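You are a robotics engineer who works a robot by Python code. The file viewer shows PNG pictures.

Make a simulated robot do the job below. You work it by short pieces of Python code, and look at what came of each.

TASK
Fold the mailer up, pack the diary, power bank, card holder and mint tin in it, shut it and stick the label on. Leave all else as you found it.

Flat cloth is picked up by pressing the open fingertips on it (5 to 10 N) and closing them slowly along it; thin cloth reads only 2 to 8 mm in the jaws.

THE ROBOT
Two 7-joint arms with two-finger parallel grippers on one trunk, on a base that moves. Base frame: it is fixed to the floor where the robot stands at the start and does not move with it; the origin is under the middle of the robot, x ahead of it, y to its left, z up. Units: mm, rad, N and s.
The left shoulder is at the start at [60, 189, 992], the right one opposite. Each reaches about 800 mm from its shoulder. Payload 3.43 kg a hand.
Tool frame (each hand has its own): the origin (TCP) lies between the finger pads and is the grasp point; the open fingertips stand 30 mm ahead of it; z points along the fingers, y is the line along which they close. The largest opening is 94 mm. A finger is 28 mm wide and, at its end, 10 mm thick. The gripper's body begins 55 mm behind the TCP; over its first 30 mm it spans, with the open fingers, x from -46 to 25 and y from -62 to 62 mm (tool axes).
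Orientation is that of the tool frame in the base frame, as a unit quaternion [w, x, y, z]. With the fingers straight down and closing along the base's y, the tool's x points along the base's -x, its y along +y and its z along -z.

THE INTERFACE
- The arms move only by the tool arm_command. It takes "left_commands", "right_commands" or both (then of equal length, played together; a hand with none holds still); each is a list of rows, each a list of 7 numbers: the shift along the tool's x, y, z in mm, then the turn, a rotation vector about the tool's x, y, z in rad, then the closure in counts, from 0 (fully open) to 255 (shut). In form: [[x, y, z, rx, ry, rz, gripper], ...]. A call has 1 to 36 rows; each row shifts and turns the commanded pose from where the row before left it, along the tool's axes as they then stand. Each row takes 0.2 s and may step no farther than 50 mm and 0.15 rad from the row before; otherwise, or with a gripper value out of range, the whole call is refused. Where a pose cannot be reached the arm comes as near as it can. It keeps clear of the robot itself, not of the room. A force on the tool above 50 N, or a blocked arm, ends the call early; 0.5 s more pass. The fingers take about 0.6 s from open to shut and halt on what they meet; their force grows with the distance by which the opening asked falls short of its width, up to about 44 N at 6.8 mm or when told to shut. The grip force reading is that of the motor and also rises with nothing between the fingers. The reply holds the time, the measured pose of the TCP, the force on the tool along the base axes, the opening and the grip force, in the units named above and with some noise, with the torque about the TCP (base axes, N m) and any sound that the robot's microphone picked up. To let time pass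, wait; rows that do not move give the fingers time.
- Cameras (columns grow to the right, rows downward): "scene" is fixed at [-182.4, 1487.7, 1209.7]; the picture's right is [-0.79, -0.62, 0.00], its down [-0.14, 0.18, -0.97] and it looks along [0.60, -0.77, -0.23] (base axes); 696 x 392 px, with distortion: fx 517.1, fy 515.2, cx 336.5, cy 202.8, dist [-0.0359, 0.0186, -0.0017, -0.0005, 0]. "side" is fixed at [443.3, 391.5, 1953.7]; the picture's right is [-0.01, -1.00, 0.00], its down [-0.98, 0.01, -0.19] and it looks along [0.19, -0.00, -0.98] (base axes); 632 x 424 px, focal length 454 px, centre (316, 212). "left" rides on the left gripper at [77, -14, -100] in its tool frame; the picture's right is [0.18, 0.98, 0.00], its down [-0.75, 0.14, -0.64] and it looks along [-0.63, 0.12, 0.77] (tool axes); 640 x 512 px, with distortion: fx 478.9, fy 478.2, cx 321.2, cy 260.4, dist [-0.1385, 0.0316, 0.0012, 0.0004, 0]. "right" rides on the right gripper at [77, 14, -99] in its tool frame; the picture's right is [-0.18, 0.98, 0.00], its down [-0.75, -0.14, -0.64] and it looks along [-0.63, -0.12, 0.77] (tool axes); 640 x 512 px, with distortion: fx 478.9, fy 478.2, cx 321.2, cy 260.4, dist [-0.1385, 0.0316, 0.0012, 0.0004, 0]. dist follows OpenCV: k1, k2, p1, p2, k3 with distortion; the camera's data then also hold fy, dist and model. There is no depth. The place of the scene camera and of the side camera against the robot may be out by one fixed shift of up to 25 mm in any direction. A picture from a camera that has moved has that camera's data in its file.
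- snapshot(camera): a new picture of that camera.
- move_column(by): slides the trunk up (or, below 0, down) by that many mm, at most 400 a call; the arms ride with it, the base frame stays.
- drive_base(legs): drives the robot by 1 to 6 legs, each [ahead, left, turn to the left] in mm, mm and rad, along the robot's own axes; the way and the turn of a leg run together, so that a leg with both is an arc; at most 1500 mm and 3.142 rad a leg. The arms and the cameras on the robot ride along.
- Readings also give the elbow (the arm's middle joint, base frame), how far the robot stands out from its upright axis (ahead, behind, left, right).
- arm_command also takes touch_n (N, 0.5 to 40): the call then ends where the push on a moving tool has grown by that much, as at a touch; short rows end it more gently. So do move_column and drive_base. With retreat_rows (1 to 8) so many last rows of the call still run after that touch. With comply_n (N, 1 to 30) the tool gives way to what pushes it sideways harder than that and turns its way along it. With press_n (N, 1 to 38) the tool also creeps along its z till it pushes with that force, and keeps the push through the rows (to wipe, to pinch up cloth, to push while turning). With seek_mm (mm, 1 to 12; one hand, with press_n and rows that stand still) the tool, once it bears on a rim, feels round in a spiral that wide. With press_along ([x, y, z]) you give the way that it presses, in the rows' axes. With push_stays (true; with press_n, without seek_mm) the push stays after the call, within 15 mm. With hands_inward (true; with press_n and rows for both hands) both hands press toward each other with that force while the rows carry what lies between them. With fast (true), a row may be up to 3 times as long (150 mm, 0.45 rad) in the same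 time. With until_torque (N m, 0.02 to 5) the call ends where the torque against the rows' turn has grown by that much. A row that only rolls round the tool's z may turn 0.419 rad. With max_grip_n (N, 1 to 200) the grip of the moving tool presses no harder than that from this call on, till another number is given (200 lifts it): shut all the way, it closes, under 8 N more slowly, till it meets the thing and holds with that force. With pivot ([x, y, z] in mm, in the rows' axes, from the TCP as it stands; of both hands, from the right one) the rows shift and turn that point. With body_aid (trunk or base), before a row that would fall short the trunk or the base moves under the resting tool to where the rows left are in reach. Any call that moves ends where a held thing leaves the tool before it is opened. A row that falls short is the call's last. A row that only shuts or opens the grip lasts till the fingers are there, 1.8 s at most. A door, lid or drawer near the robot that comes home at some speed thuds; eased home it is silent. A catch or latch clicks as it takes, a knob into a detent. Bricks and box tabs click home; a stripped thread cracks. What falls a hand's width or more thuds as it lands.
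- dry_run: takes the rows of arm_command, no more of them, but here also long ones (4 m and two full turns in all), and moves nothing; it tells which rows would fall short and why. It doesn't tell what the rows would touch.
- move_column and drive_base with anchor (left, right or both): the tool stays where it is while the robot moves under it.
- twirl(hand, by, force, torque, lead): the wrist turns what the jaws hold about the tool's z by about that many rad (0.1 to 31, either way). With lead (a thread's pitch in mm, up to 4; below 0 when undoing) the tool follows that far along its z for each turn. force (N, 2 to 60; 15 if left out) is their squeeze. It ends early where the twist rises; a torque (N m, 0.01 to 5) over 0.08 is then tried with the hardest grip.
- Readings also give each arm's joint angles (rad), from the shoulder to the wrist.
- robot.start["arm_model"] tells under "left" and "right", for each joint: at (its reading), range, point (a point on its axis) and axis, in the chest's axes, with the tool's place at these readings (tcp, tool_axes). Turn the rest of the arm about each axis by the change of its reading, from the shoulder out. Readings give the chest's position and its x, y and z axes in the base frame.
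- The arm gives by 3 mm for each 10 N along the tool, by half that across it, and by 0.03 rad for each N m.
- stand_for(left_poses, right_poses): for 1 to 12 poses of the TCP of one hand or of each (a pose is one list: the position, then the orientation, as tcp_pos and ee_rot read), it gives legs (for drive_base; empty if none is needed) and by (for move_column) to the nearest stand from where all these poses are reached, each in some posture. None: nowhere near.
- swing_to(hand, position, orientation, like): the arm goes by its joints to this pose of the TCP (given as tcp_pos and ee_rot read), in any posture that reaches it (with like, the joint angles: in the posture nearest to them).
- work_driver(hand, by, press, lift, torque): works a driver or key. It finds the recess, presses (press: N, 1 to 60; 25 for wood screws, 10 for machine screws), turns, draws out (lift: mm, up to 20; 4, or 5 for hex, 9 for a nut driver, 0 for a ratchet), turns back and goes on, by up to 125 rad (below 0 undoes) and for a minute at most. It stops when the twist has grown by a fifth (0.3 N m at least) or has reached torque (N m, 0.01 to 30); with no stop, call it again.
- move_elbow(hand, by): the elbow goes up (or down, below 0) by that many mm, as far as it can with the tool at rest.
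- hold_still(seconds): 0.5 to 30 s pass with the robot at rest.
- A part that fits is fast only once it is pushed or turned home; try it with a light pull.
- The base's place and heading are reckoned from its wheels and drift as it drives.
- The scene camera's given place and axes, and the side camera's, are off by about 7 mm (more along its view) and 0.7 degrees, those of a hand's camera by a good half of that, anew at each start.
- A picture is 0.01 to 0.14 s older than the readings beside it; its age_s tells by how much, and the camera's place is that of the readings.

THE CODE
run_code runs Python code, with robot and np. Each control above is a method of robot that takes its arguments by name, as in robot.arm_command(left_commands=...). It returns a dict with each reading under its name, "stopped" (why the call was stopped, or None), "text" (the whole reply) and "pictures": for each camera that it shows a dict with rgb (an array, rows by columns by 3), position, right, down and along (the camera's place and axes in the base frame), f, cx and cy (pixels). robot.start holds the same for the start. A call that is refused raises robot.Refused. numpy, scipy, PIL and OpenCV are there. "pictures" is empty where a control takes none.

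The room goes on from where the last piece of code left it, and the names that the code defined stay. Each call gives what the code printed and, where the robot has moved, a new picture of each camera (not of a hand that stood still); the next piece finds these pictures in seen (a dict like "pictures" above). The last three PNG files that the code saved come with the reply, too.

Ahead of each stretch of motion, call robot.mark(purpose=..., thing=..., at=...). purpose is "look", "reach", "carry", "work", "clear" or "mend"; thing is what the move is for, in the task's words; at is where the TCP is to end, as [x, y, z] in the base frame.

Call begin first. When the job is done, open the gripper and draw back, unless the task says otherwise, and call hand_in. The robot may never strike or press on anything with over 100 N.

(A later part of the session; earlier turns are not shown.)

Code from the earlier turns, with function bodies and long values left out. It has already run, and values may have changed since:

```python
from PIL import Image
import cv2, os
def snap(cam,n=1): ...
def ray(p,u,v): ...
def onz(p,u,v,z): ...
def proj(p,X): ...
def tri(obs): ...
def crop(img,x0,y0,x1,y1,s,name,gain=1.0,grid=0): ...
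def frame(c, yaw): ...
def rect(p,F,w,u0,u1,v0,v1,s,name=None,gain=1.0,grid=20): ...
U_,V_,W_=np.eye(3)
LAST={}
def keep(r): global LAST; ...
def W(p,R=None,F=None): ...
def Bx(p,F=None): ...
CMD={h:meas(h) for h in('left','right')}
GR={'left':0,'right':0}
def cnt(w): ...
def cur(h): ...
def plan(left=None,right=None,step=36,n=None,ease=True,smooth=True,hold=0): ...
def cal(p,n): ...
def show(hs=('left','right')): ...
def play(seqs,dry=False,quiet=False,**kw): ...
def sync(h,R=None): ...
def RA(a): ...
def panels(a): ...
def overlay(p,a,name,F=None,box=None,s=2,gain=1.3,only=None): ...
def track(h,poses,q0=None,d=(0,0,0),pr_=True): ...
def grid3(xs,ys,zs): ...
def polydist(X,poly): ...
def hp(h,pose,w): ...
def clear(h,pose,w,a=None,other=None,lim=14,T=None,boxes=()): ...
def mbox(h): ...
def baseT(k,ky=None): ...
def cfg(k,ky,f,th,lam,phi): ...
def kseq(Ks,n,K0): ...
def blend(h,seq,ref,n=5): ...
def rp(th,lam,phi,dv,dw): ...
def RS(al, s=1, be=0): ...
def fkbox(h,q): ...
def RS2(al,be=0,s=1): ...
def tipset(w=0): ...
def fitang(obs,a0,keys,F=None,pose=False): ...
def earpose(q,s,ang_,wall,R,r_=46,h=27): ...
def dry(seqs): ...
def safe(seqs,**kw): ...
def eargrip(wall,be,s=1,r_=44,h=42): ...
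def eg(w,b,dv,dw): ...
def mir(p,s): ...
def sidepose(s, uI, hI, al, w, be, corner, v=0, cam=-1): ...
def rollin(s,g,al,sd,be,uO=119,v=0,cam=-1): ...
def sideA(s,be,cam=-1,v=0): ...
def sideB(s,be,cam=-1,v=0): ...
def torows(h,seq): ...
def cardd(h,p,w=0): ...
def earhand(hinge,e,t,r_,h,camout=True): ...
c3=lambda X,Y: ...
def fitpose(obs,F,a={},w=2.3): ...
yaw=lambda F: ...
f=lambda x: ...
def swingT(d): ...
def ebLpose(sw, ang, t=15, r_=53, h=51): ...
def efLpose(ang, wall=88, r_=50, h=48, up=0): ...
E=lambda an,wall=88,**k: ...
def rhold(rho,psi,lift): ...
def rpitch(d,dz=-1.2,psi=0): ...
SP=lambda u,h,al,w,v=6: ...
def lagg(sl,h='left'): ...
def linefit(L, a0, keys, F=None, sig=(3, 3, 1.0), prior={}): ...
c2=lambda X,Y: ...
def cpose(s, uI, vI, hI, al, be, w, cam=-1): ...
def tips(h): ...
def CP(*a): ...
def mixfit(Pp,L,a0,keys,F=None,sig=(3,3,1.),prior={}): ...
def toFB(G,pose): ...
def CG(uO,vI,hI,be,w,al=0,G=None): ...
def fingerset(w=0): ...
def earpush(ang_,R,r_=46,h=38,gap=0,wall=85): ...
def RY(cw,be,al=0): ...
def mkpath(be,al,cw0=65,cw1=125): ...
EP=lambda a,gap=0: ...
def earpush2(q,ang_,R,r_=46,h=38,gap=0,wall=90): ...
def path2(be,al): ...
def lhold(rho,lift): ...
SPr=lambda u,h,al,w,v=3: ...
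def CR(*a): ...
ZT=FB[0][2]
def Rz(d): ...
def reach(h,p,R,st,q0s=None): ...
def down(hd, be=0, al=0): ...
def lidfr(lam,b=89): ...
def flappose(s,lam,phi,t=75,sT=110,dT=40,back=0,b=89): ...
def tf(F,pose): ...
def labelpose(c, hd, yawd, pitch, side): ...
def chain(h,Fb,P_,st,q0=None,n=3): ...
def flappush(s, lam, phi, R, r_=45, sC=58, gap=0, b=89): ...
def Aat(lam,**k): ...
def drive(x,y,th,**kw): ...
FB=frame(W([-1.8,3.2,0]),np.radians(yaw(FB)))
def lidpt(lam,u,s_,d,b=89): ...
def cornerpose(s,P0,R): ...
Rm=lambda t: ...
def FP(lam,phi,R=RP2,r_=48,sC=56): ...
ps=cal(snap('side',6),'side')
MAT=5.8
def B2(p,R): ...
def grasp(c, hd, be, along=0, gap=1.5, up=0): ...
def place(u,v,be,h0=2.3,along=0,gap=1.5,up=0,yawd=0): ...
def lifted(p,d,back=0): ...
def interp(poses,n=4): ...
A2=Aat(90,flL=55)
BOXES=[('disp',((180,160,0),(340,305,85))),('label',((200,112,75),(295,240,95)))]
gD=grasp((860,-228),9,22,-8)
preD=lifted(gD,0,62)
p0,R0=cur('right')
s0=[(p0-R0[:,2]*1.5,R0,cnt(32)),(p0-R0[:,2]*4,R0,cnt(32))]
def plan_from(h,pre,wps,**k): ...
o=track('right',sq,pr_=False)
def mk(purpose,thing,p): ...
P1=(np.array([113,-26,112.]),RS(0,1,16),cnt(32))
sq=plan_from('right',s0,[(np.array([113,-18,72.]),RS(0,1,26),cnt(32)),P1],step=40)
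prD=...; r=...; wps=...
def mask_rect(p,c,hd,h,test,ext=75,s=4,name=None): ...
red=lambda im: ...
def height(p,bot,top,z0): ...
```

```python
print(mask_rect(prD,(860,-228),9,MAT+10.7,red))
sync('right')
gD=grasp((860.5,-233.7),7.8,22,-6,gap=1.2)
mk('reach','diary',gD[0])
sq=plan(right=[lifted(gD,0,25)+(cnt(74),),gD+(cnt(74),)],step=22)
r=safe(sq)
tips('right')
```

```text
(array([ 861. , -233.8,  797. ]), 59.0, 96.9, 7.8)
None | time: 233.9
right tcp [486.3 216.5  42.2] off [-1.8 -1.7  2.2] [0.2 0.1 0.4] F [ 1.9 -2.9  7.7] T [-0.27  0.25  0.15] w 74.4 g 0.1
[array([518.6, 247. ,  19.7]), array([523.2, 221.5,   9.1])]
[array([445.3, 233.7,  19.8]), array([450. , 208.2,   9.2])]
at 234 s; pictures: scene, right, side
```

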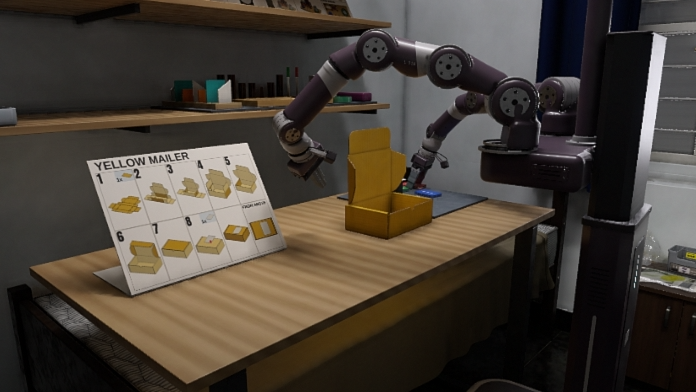

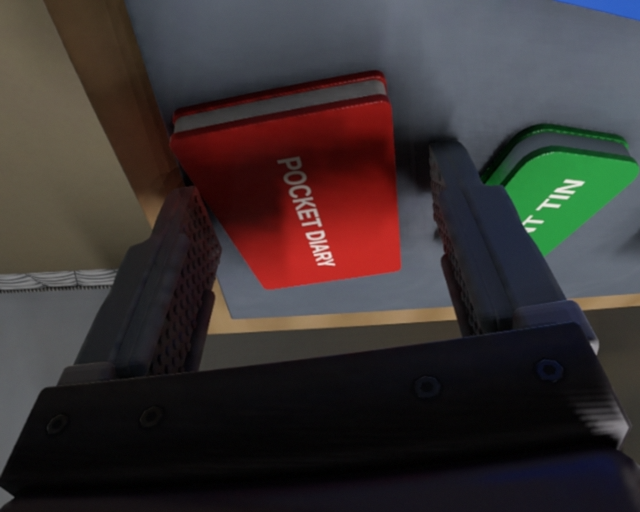

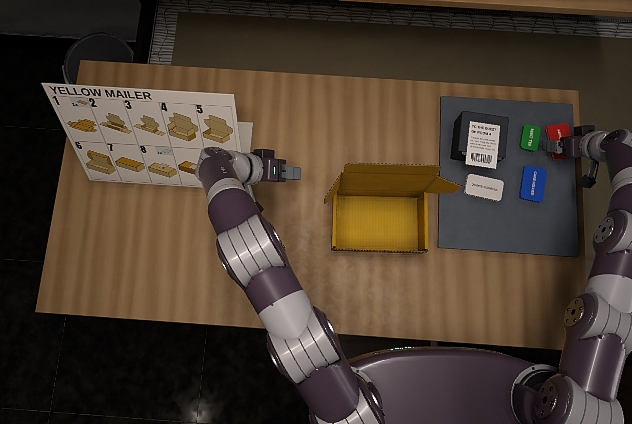

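```python
p,R=cur('right');p=p+W_*3.4
r=play({'right':[(p,R,cnt(74)),(p,R,255)]},max_grip_n=22)
tips('right')
```

```text
None | time: 235.2
right tcp [485.  216.5  41.1] off [-3.1 -1.6 -2.3] [0.1 0.3 0.4] F [-1.1  1.1  1.3] T [0.04 0.04 0.04] w 57.0 g 21.1
[array([508.6, 245.5,  18.5]), array([513.2, 219.9,   7.9])]
[array([452.5, 235.2,  18.7]), array([457.1, 209.7,   8.2])]
at 235 s; pictures: scene, right, side
```

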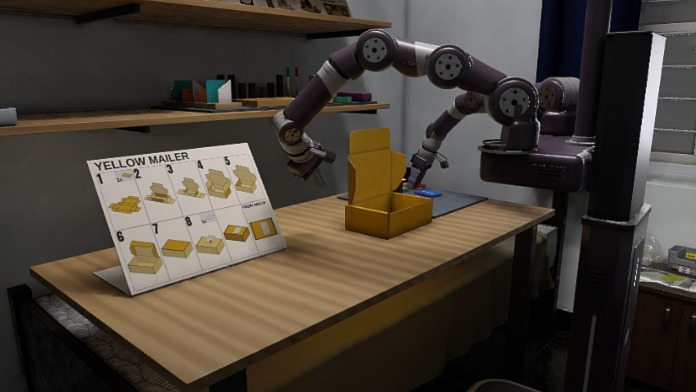

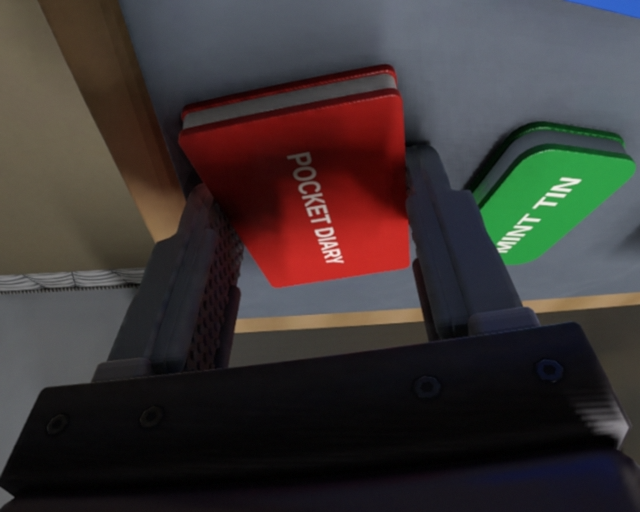

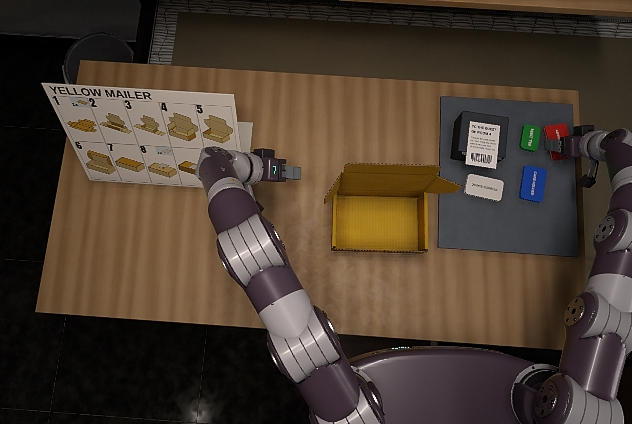

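```python
def item_pts(pose,be,L,Wd,H,along,dz):
    # corners of the held item; along: item's centre ahead of the tip centre; dz: TCP above its bottom (when level)
    Rl=pose[1]@RS(0,1,be).T;c=V_*(30*np.sin(np.radians(be))+along)-W_*dz
    return pose[0]+(c+grid3(np.linspace(-Wd/2,Wd/2,5),np.linspace(-L/2,L/2,7),[0,H]))@Rl.T
def item_clear(X,a,lim=12,boxes=()):
    out=[f'item/{n} {polydist(X,poly).min():.0f}' for n,poly in panels(a).items() if polydist(X,poly).min()<lim]
    for n,(lo,hi) in boxes:
        d=np.linalg.norm(np.maximum(0,np.maximum(np.array(lo)-X,X-np.array(hi))),axis=1).min()
        if d<lim+10: out.append(f'item/{n} {d:.0f}')
    return out
def check(h,sq,a,item=None,w=None,lim=10):
    o=track(h,sq,pr_=False)
    for (p,R,g),(q,e) in zip(sq,o):
        c=clear(h,(p,R),w or 94*(1-g/255),a,lim=lim,boxes=BOXES)
        if item: c+=item_clear(item_pts((p,R),*item),a,lim,BOXES)
        print(p.round(0),round(g),q.round(2),round(e,1),c)
p,R=cur('right');RP=RS(0,1,22)
plD=np.array([-42,-6,37.])
wps=[(p+[0,-8,45],R),(np.array([430,130,135.]),FB[1].T@down(5,21)),(np.array([260,0,150.]),RS(0,1,16)),(np.array([100,-30,146.]),RS(0,1,16)),(np.array([-20,-20,136.]),RS(0,1,20)),(np.array([-42,-11,100.]),RP)]
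sq=plan(right=wps,step=42)
check('right',sq['right'],A2,(22,97,59,11,3,34),57);print(dry(sq))
```

```text
[488. 217.  59.] 255 [ 0.44  1.62 -0.3   0.86  0.34  0.65 -0.82] 0.0 []
[488. 211.  85.] 255 [ 0.44  1.52 -0.3   1.    0.36  0.63 -0.84] 0.0 []
[478. 191. 110.] 255 [ 0.44  1.36 -0.27  1.23  0.4   0.53 -0.87] 0.0 []
[452. 156. 127.] 255 [ 0.41  1.17 -0.23  1.52  0.49  0.39 -0.94] 0.0 []
[424. 124. 136.] 255 [ 0.38  1.05 -0.19  1.72  0.61  0.28 -1.02] 0.0 []
[396.  95. 141.] 255 [ 0.33  0.94 -0.14  1.88  0.75  0.19 -1.1 ] 0.0 []
[365.  66. 145.] 255 [ 0.27  0.79  0.02  1.95  0.98  0.12 -1.27] 0.0 []
[332.  39. 148.] 255 [ 0.19  0.58  0.31  1.91  1.14  0.07 -1.32] 0.0 []
[297.  16. 149.] 255 [ 0.09  0.46  0.45  1.92  1.21  0.02 -1.28] 0.0 []
[261.   0. 150.] 255 [-0.03  0.44  0.45  1.98  1.27 -0.02 -1.21] 0.0 []
[223. -11. 150.] 255 [-0.15  0.42  0.48  1.98  1.33 -0.05 -1.15] 0.0 []
[183. -21. 149.] 255 [-0.28  0.45  0.43  2.01  1.41 -0.09 -1.1 ] 0.0 []
[141. -27. 148.] 255 [-0.41  0.54  0.3   2.05  1.55 -0.12 -1.12] 0.0 []
[100. -30. 146.] 255 [-0.53  0.67  0.12  2.08  1.8  -0.15 -1.26] 0.0 []
[ 56. -28. 144.] 255 [-0.63  0.75  0.04  2.03  1.99 -0.2  -1.35] 0.0 []
[ 12. -25. 141.] 255 [-0.72  0.83 -0.02  1.93  2.16 -0.27 -1.44] 0.0 []
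[-21. -20. 136.] 255 [-0.78  0.91 -0.05  1.83  2.23 -0.32 -1.47] 0.0 []
[-36. -14. 115.] 255 [-0.8   0.98 -0.04  1.75  2.15 -0.33 -1.38] 0.0 []
[-42. -11. 100.] 255 [-0.81  1.02 -0.02  1.71  2.1  -0.33 -1.32] 0.0 []
True
at 235 s; pictures: scene, side
```

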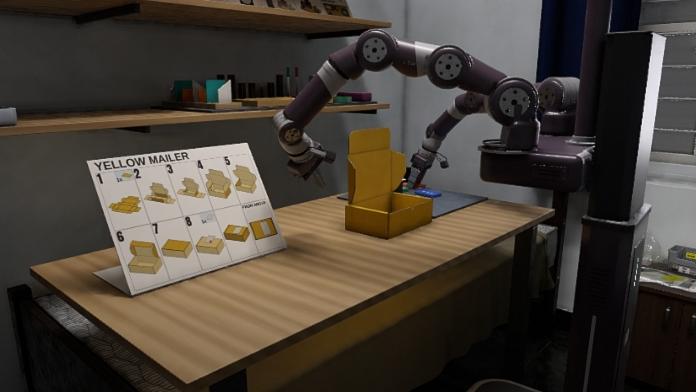

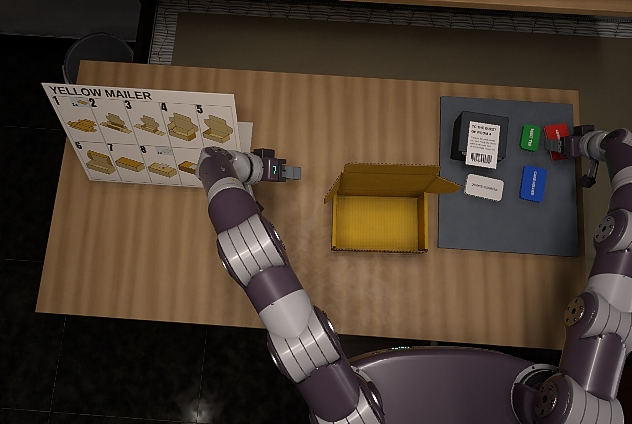

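```python
wps=[(p+[0,-8,45],R),(np.array([430,130,138.]),FB[1].T@down(4,18)),(np.array([260,0,155.]),RS(0,1,8)),(np.array([100,-28,152.]),RS(0,1,9)),(np.array([-20,-20,140.]),RS(0,1,17)),(np.array([-42,-11,100.]),RP)]
sq=plan(right=wps,step=42)
check('right',sq['right'],A2,(22,97,59,11,3,34),57)
mk('carry','diary',plD);r=safe(sq);print(LAST['right_joint angles'])
```

```text
[488. 217.  59.] 255 [ 0.44  1.62 -0.3   0.86  0.34  0.65 -0.82] 0.0 []
[488. 211.  85.] 255 [ 0.44  1.52 -0.3   1.    0.36  0.63 -0.84] 0.0 []
[478. 191. 111.] 255 [ 0.43  1.36 -0.28  1.22  0.36  0.55 -0.83] 0.0 []
[452. 156. 130.] 255 [ 0.4   1.18 -0.24  1.49  0.38  0.44 -0.82] 0.0 []
[425. 124. 139.] 255 [ 0.36  1.06 -0.2   1.69  0.38  0.35 -0.78] 0.0 []
[397.  95. 145.] 255 [ 0.32  0.96 -0.18  1.83  0.36  0.28 -0.7 ] 0.0 []
[365.  65. 149.] 255 [ 0.25  0.88 -0.15  1.97  0.31  0.22 -0.58] 0.0 []
[332.  38. 152.] 255 [ 0.18  0.82 -0.14  2.08  0.22  0.18 -0.39] 0.0 []
[296.  15. 154.] 255 [ 0.08  0.77 -0.12  2.16  0.08  0.16 -0.14] 0.0 []
[260.  -0. 155.] 255 [-0.03  0.75 -0.12  2.19 -0.05  0.18  0.11] 0.0 []
[222. -11. 155.] 255 [-0.14  0.74 -0.1   2.21 -0.16  0.16  0.34] 0.0 []
[181. -20. 154.] 255 [-0.26  0.73 -0.08  2.2  -0.28  0.16  0.58] 0.0 []
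[139. -26. 153.] 255 [-0.39  0.74 -0.08  2.16 -0.35  0.19  0.76] 0.0 []
[ 98. -28. 152.] 255 [-0.49  0.77 -0.09  2.1  -0.36  0.23  0.88] 0.0 []
[ 53. -27. 150.] 255 [-0.6   0.81 -0.09  2.02 -0.5   0.26  1.12] 0.0 []
[  9. -24. 146.] 255 [-0.7   0.87 -0.09  1.92 -0.6   0.31  1.3 ] 0.0 []
[-23. -19. 138.] 255 [-0.77  0.93 -0.09  1.83 -0.71  0.34  1.46] 0.0 []
[-37. -14. 115.] 255 [-0.8   0.99 -0.05  1.75 -0.92  0.33  1.69] 0.0 []
[-42. -11. 100.] 255 [-0.81  1.02 -0.03  1.71 -1.04  0.33  1.82] 0.0 []
None | time: 240.2
right tcp [-42.2 -17.  101.4] off [-0.2 -6.   1.4] [0.3 0.1 0.4] F [ 0.1 -0.6 -1.1] T [-0.    0.01 -0.01] w 56.9 g 20.7
[-0.817, 0.922, 0.157, 1.627, -1.052, 0.332, 1.838]
at 240 s; pictures: scene, right, side
```

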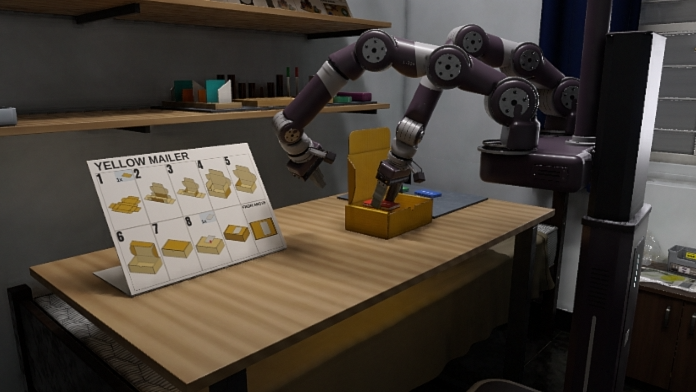

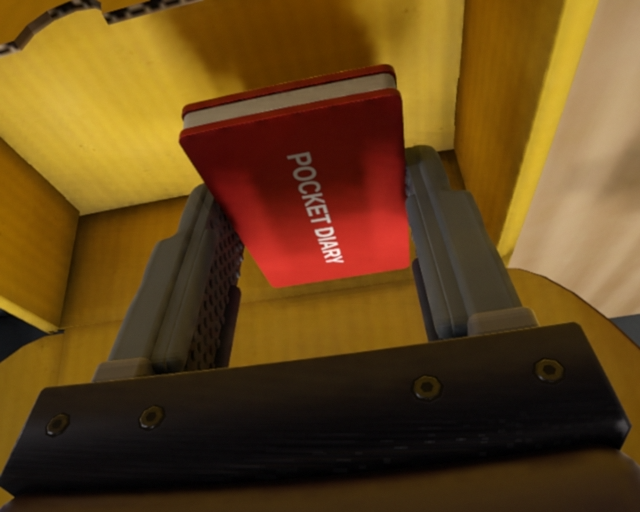

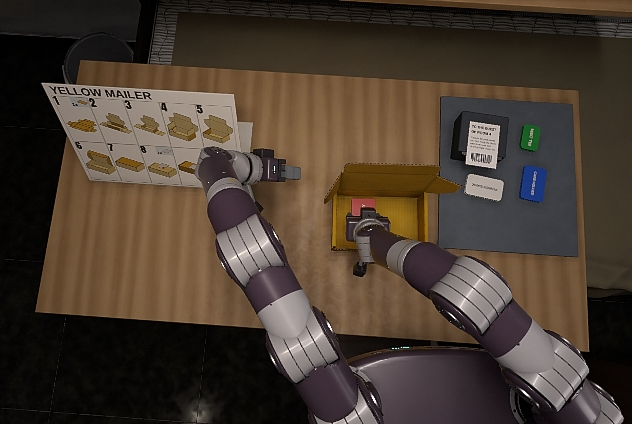

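```python
pr=cal(snap('right',4),'right');overlay(pr,A2,'a.png',s=2,gain=1.1)
for nm,(x,y),h in[('floor back right',(79,215),2.3),('floor back left',(454,149),2.3),('front top',(108,14),75),('front top2',(180,0),75)]:
    print(nm,Bx(onz(pr,x,y,ZT+h)).round(1))
```

```text
floor back right [109.9  68.2   2.3]
floor back left [-106.7   67.2    2.3]
front top [-11.8 -83.9  75. ]
front top2 [-27.2 -82.9  75. ]
at 240 s; pictures: a.png
```

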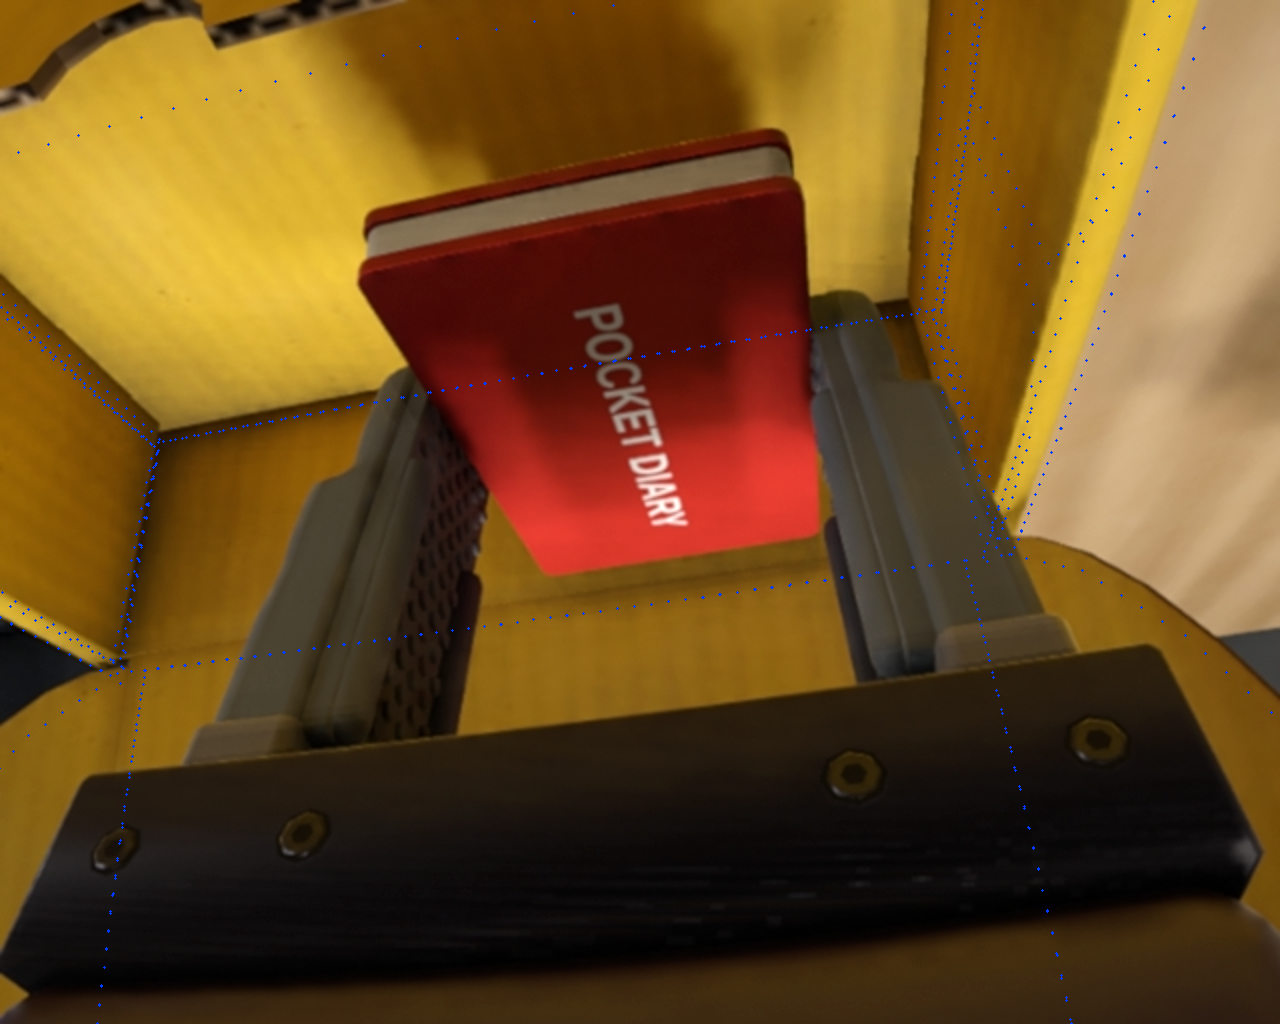

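```python
FB=(W([1.6,-4.7,0]),FB[1])
sync('right');RP=RS(0,1,22)
plD=np.array([-42,-6,37.])
mk('carry','diary',plD)
r=safe(plan(right=[(plD+[0,-1,22],RP),(plD,RP)],step=20))
```

```text
None | time: 241.6
right tcp [-43.7  -5.8  35.8] off [-1.7  0.2 -1.2] [ 0.1  0.2 -0.2] F [-0.4 -0.   4.5] T [-0.03  0.09  0.  ] w 56.9 g 21.2
at 242 s; pictures: scene, right, side
```

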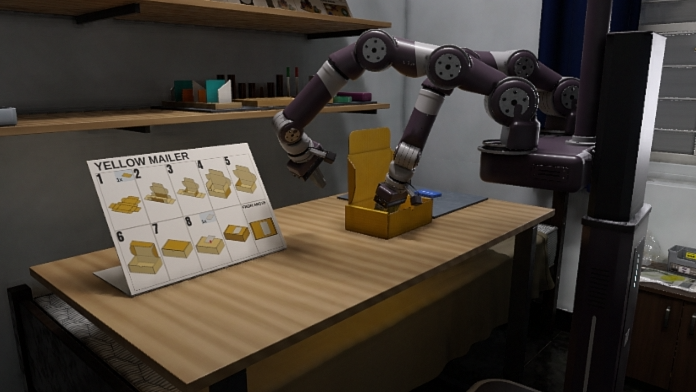

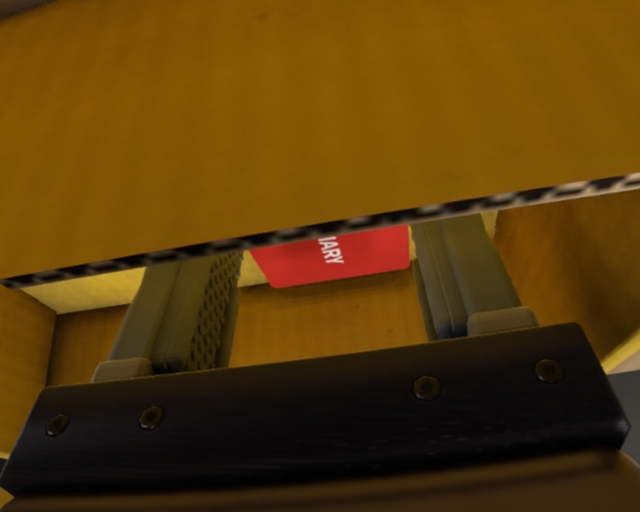

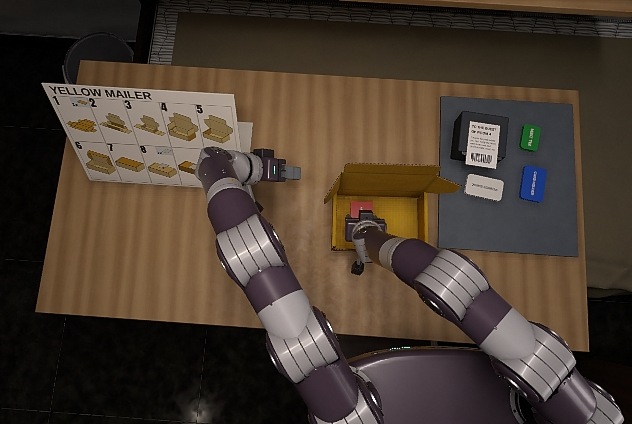

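```python
LAB=np.array([Bx([765,54,ZT+83]),Bx([751,-22,ZT+83]),Bx([862.5,-40,ZT+83]),Bx([876.5,36,ZT+83])])
print(LAB.round(0))
def labd(h,pose,w): return round(min(polydist(X,LAB).min() for X in hp(h,pose,w).values()))
BOXES=[('disp',((178,165,0),(335,310,80)))]
gB=grasp((734,-19),79,13,-24,gap=2.5);preB=lifted(gB,0,66)
p,R=cur('right')
s0=[(p+W_*1.5,R,cnt(73)),(p+W_*3,R,cnt(73))]
P1=(np.array([-34,-22,118.]),RS(0,1,14),cnt(73))
sq1=plan_from('right',s0,[(np.array([-42,-15,75.]),RS(0,1,20),cnt(73)),P1],step=40)
check('right',sq1,A2)
wps=[(np.array([30,-28,150.]),RS(0,1,8),cnt(73)),(np.array([150,-25,155.]),Rz(25)@RS(0,1,6),cnt(73)),(np.array([280,30,140.]),Rz(66)@RS(0,1,10),cnt(76)),preB+(cnt(76),)]
sq=plan_from('right',sq1,wps,step=42)[len(sq1):]
check('right',sq,A2);print([labd('right',s,76) for s in sq],labd('right',gB,76),clear('right',gB,76,A2,boxes=BOXES),dry({'right':sq1+sq}))
```

```text
[[199. 134.  83.]
 [276. 123.  83.]
 [290. 235.  83.]
 [213. 246.  83.]]
[-42.  -6.  38.] 57 [-0.8   1.06  0.25  1.45 -1.2   0.3   1.98] 0.0 ['f+/table 5', 'f-/table 5']
[-42.  -6.  40.] 57 [-0.8   1.06  0.25  1.46 -1.19  0.3   1.98] 0.0 ['f+/table 7', 'f-/table 7']
[-42. -13.  66.] 57 [-0.8   1.01  0.19  1.55 -1.05  0.3   1.84] 0.0 []
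[-40. -18.  92.] 57 [-0.79  0.97  0.1   1.63 -0.79  0.32  1.57] 0.0 []
[-34. -22. 118.] 57 [-0.77  0.92  0.05  1.68 -0.52  0.36  1.28] 0.0 []
[-23. -24. 126.] 57 [-0.75  0.86  0.11  1.68 -0.46  0.36  1.2 ] 0.0 []
[  0. -26. 140.] 57 [-0.7   0.8   0.1   1.76 -0.36  0.36  1.06] 0.0 []
[ 35. -28. 150.] 57 [-0.62  0.74  0.1   1.84 -0.23  0.36  0.85] 0.0 []
[ 72. -28. 153.] 57 [-0.53  0.69  0.12  1.93 -0.18  0.3   0.59] 0.0 []
[110. -27. 154.] 57 [-0.43  0.65  0.13  2.   -0.09  0.25  0.28] 0.0 []
[143. -25. 155.] 57 [-0.34  0.63  0.14  2.03  0.02  0.23 -0.05] 0.0 []
[171. -23. 155.] 56 [-0.25  0.6   0.17  2.05  0.15  0.22 -0.4 ] 0.0 []
[197. -17. 153.] 54 [-0.16  0.57  0.23  2.02  0.3   0.22 -0.76] 0.0 []
[221.  -8. 151.] 53 [-0.07  0.56  0.28  1.96  0.39  0.25 -1.06] 0.0 []
[243.   4. 148.] 51 [ 0.01  0.57  0.31  1.9   0.44  0.3  -1.3 ] 0.0 []
[264.  18. 144.] 50 [ 0.07  0.61  0.31  1.83  0.44  0.35 -1.5 ] 0.0 []
[284.  34. 139.] 49 [ 0.13  0.66  0.3   1.74  0.44  0.42 -1.67] 0.0 []
[302.  62. 125.] 49 [ 0.18  0.78  0.26  1.59  0.42  0.52 -1.81] 0.0 []
[313.  86. 112.] 49 [ 0.21  0.89  0.22  1.45  0.4   0.6  -1.88] 0.0 []
[319.  99. 105.] 49 [ 0.22  0.96  0.2   1.38  0.38  0.65 -1.91] 0.0 ['f-/disp 16']
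[222, 209, 189, 165, 146, 133, 123, 111, 96, 80, 64, 48, 27, 24, 26] 21 ['f+/table 8', 'f-/table 8', 'f-/disp 9'] True
at 242 s; pictures: scene, side
```

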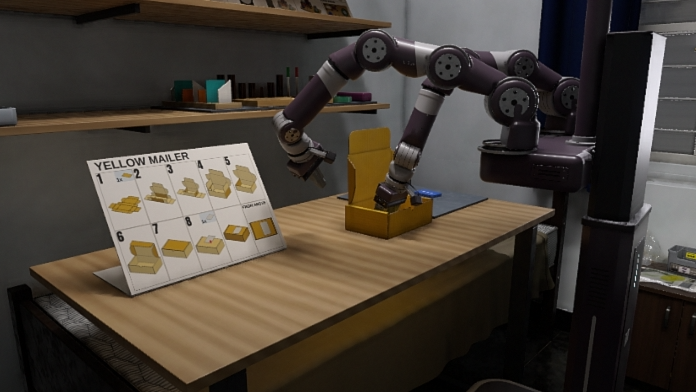

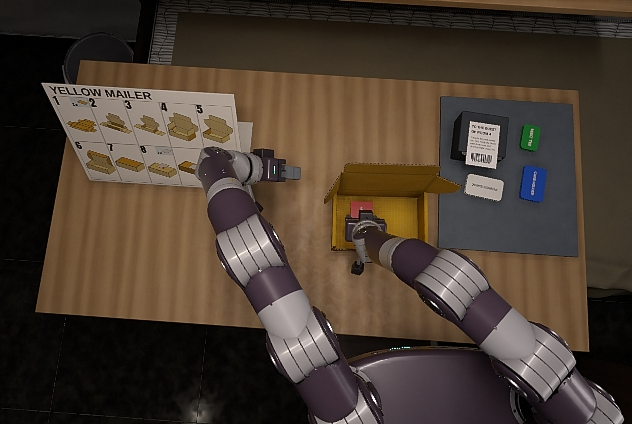

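```python
ps=cal(snap('side',8),'side')
F0=frame([0,0,ZT],0)
a=rect(ps,F0,MAT,-100,130,680,950,4,None,2.2,20);b=rect(ps,F0,83,-100,130,680,950,4,None,2.2,20)
for im,h in((a,0),(b,1)):
    for k,X in hp('right',gB,76).items():
        if k[0]=='f':
            for q in X:
                w_=W(q)
                if (h==0 and q[2]<35) or (h==1 and q[2]>70): cv2.circle(im,(int((-w_[1]+100)*4),int((950-w_[0])*4)),2,(255,0,0),-1)
Image.fromarray(np.hstack([a,b])).save('a.png')
```

```text
at 242 s; pictures: a.png
```

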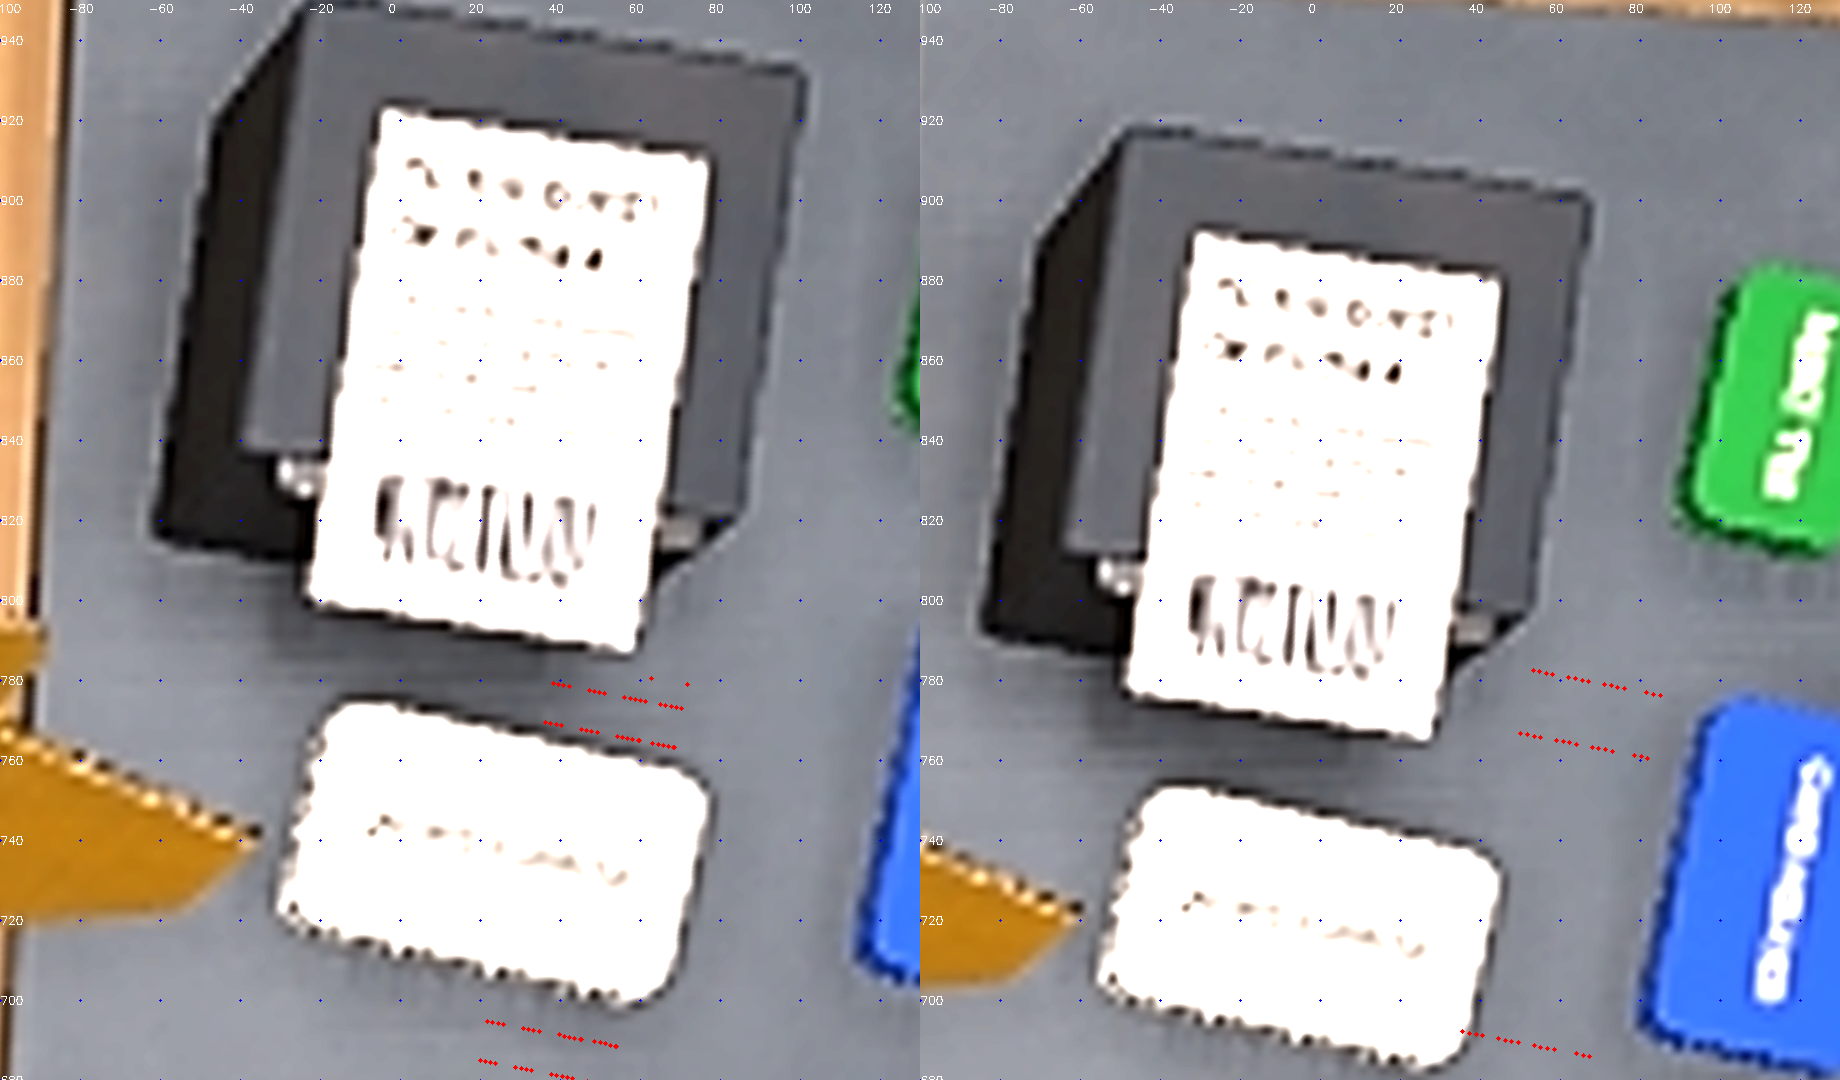

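```python
mk('clear','diary',P1[0]);r=safe({'right':sq1})
if not r['stopped']:
    gB=grasp((734.5,-21),79,13,-22,gap=2.5);preB=lifted(gB,0,66)
    wps[-1]=preB+(cnt(76),)
    mk('reach','power bank',gB[0]);r=safe(plan(right=wps,step=42))
    print(LAST['right_joint angles'])
    prB=cal(snap('right',4),'right');crop(prB['rgb'],0,0,640,512,2,'a.png',1.2,40)
```

```text
None | time: 243.1
right tcp [-33.8 -21.6 115.6] off [ 0.2  0.4 -2.4] [ 0.   0.  -0.1] F [-0.2 -0.5  0.1] T [ 0.02 -0.02 -0.01] w 73.2 g 0.1
None | time: 247.2
right tcp [318.  101.3 102.5] off [-0.7  1.9 -2.5] [-0.1  0.1 -0.2] F [ 0.2  0.1 -0.4] T [-0.03 -0.   -0.02] w 76.0 g 0.1
[0.215, 1.0, 0.106, 1.438, 0.393, 0.635, -1.911]
at 247 s; pictures: scene, right, side, a.png
```

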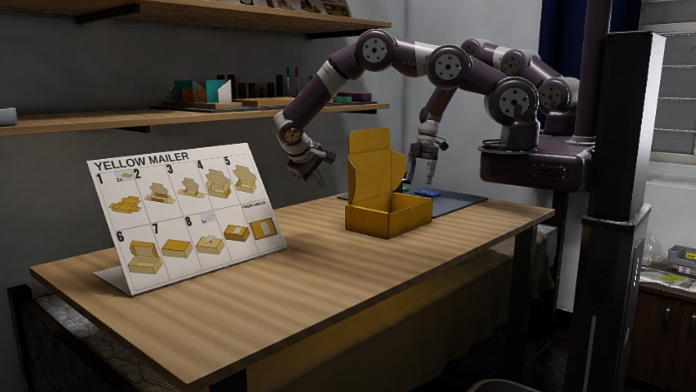

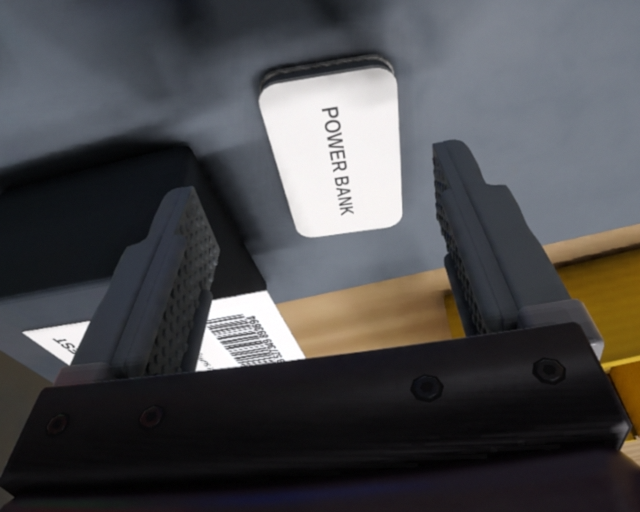

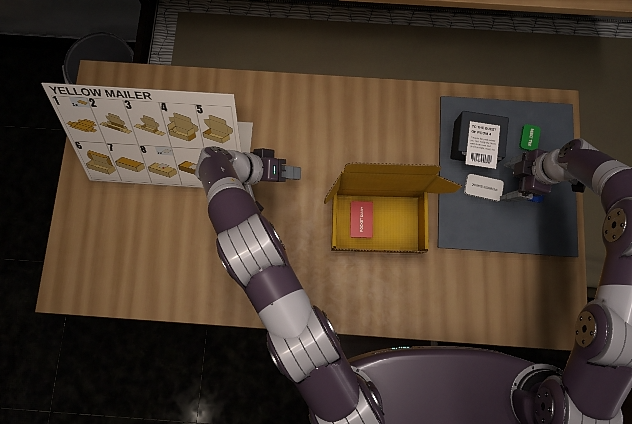

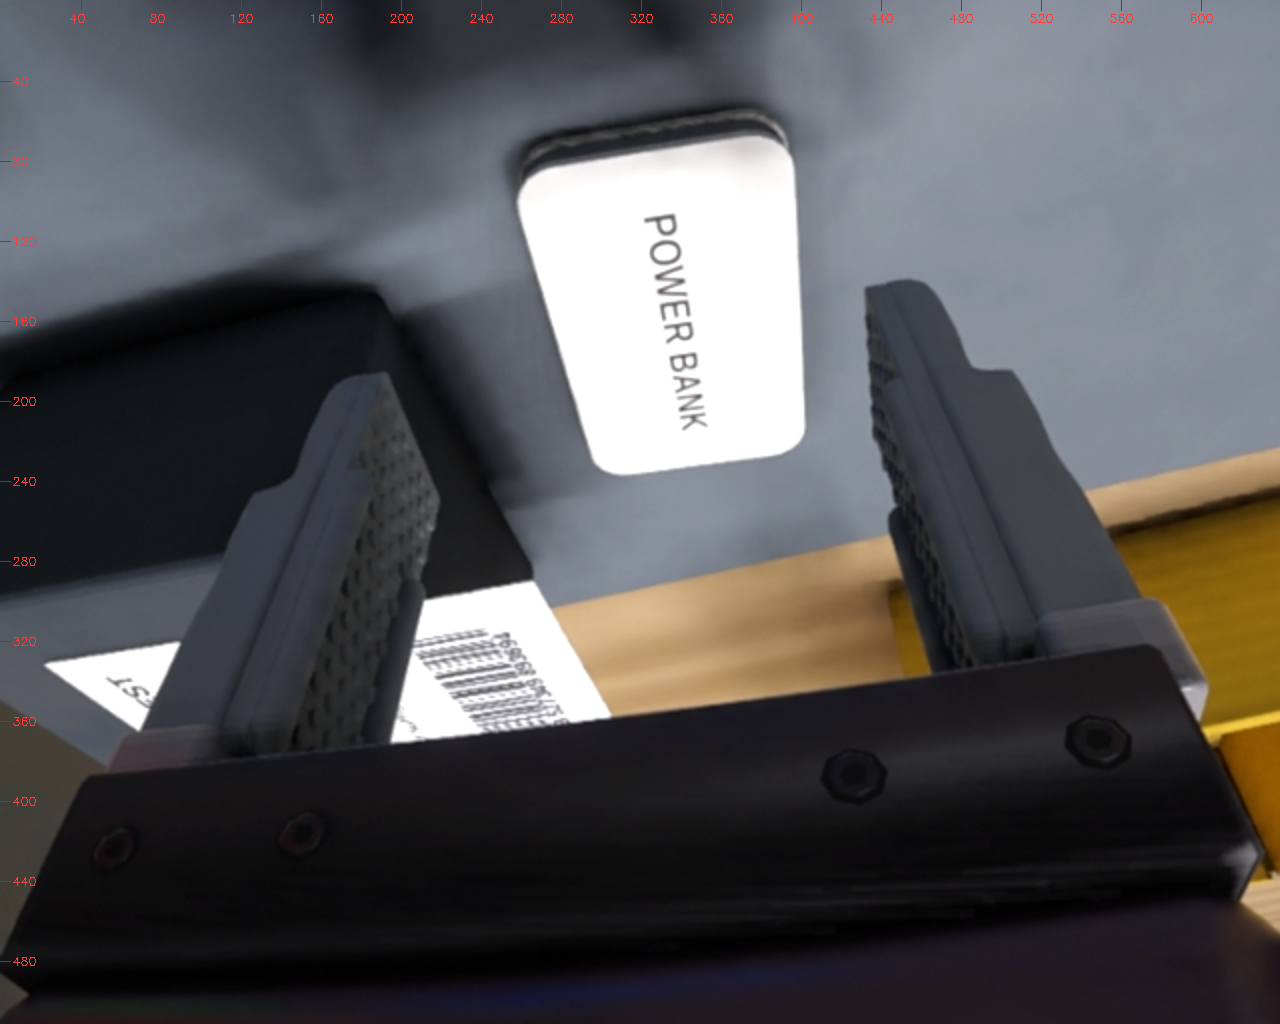

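```python
white=lambda im:(im.min(-1)>190)
print(height(prB,c2(650,119),c2(653,150),ZT+MAT))
for h in(9,11,13): print(h,mask_rect(prB,(734,-20),79,MAT+h,white,ext=58,name='a.png' if h==11 else None), mask_rect(ps,(734,-20),79,MAT+h,lambda im:im.min(-1)>150,ext=58))
# label corners: near right, far right
def sidepx(y_,x_,h): return proj(ps,[x_,y_,ZT+h])[0]
nr=sidepx(-27.3,764.5,83);fr=sidepx(-45.5,880,83)
print(tri([(prB,*c2(535,581)),(ps,*nr)]),ZT)
print(tri([(prB,*c2(44,662)),(ps,*fr)]))
print('disp corner',onz(prB,*c2(379,292),ZT+MAT).round(1))
crop(prB['rgb'],0,130,330,400,4,'b.png',2.5,20)
```

```text
(array([719.6, -67.9, 786.3]), np.float64(11.9))
9 (array([731.8, -19.2, 795.3]), 56.6, 95.8, 77.2) (array([735.4, -20.5, 795.3]), 56.6, 96.1, 77.4)
11 (array([731.3, -20.9, 797.3]), 55.9, 94.7, 77.2) (array([735. , -19.6, 797.3]), 56.5, 96.1, 77.3)
13 (array([730.8, -22.6, 799.3]), 55.2, 93.6, 77.1) (array([734.5, -18.9, 799.3]), 56.1, 95.8, 77.4)
(array([764.08979227, -27.81246436, 861.27537034]), [array([-2.4,  1. ]), array([-0.1,  0.4])]) 780.4731133375321
(array([879.87376962, -45.49357398, 861.14267902]), [array([-2.9,  0.8]), array([-0.4,  0.4])])
disp corner [793.6 -52.6 786.3]
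at 247 s; pictures: a.png, b.png
```

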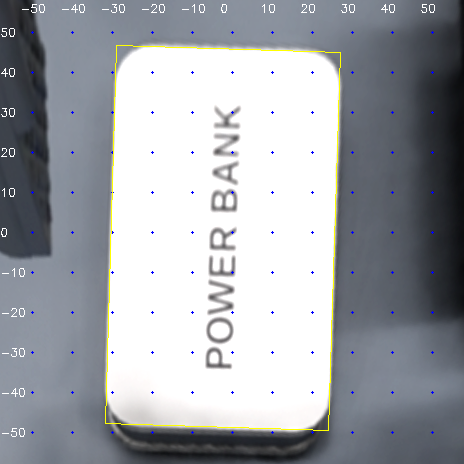

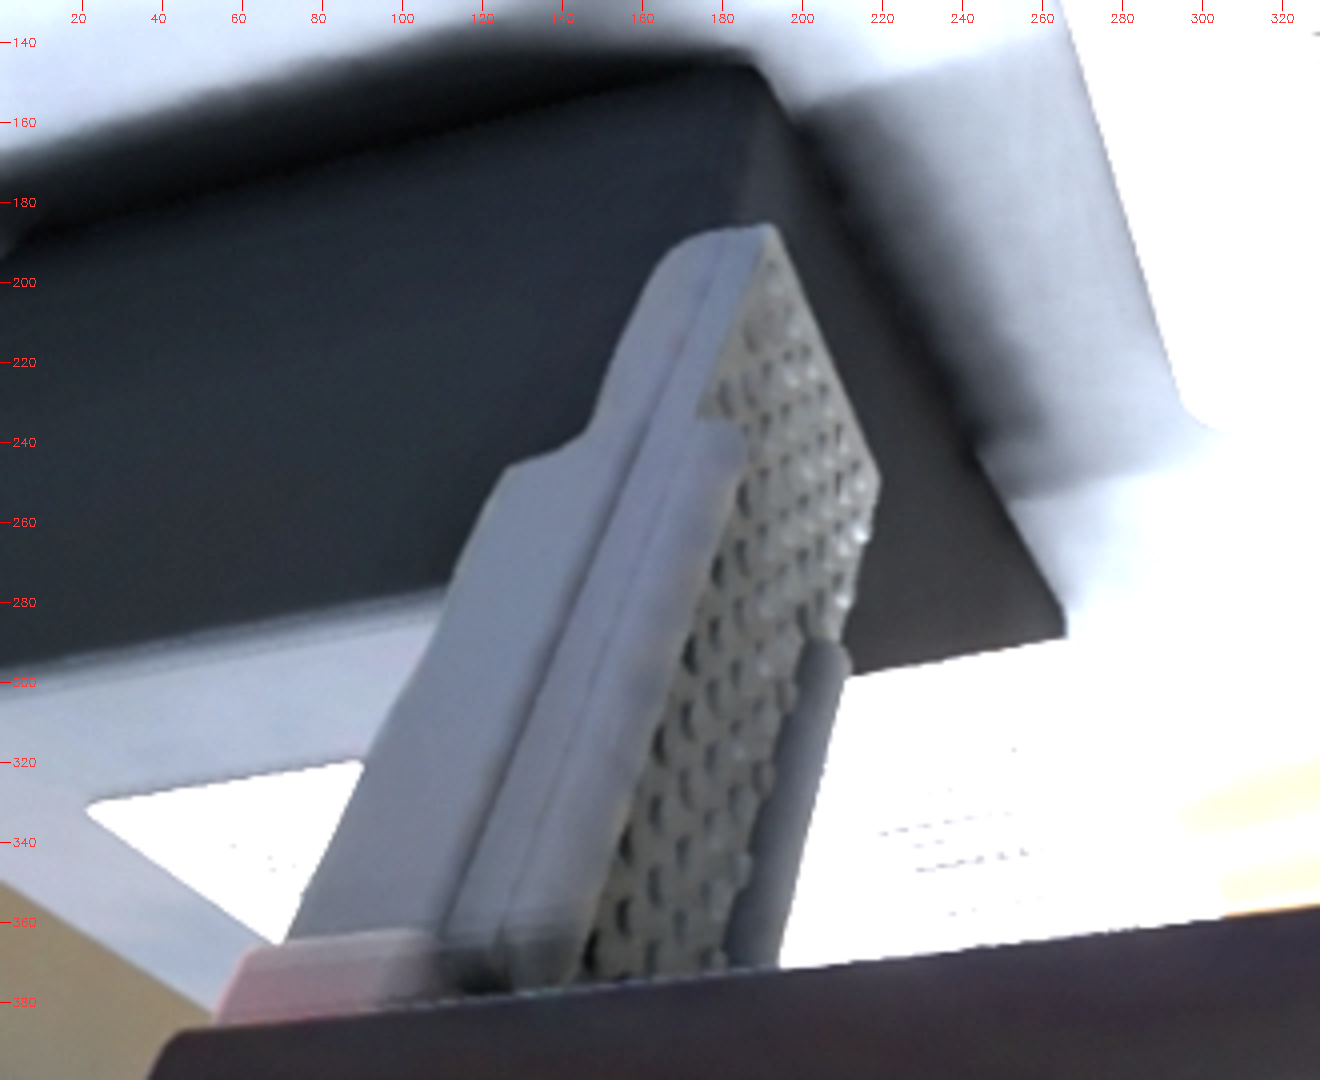

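```python
LW=np.array([[774.5,48.5,ZT+80.7],[762,-27.5,ZT+80.7],[877.5,-45.5,ZT+80.7],[890,30.5,ZT+80.7]])
LAB=np.array([Bx(x) for x in LW])
sync('right')
gB=grasp((731.3,-20.7),77.2,13,-20,gap=3.0)
print(labd('right',gB,72))
mk('reach','power bank',gB[0])
r=safe(plan(right=[lifted(gB,0,28)+(cnt(72),),gB+(cnt(72),)],step=22));tips('right')
```

```text
21
None | time: 248.3
right tcp [300.8 100.6  45.2] off [-0.9  2.6  4. ] [-0.  -0.   0.3] F [ 0.2 -0.4 -0.6] T [-0.04 -0.01 -0.03] w 72.2 g 0.0
[array([287.2, 139.7,  19.1]), array([314.1, 134.8,  12.8])]
[array([274.2,  68.7,  19.2]), array([301. ,  63.8,  12.9])]
at 248 s; pictures: scene, right, side
```

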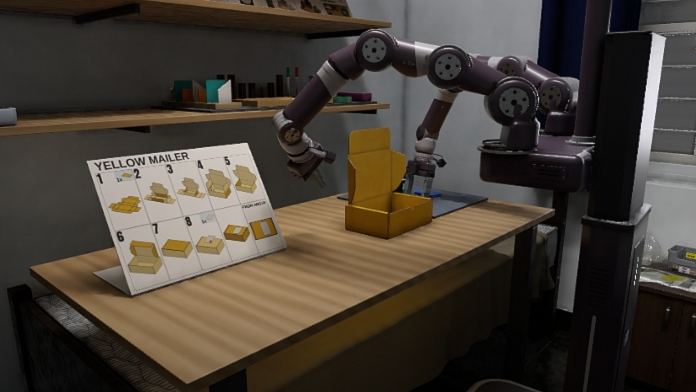

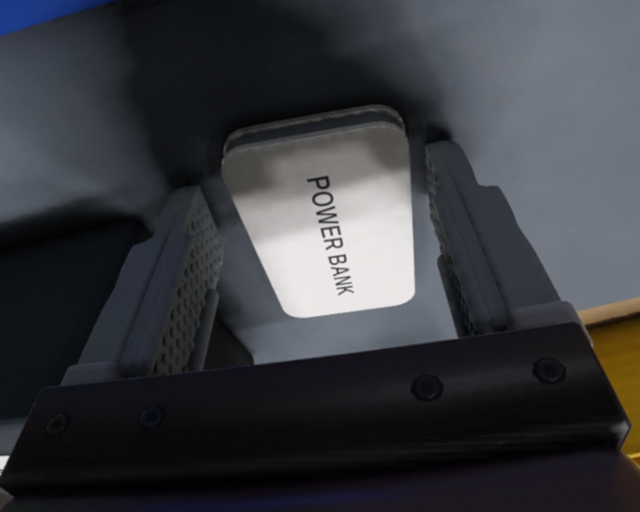

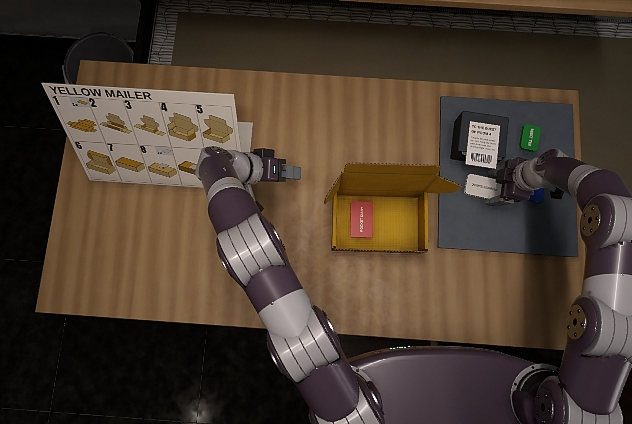

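```python
r=keep(robot.hold_still(seconds=0.5));show(['right']);tips('right');print(LAST['chest position'])
```

```text
right tcp [300.9 100.5  45.1] off [-0.8  2.5  3.9] [ 0.  -0.1  0.3] Fm [ 0.3 -0.1  0.1] T [-0.02  0.02 -0.01] w 72.2 g 0.0
[array([287.4, 139.7,  19. ]), array([314.2, 134.7,  12.8])]
[array([274.4,  68.7,  19. ]), array([301.2,  63.7,  12.7])]
[197.5, 180.6, 1161.2]
at 249 s; pictures: scene, side
```

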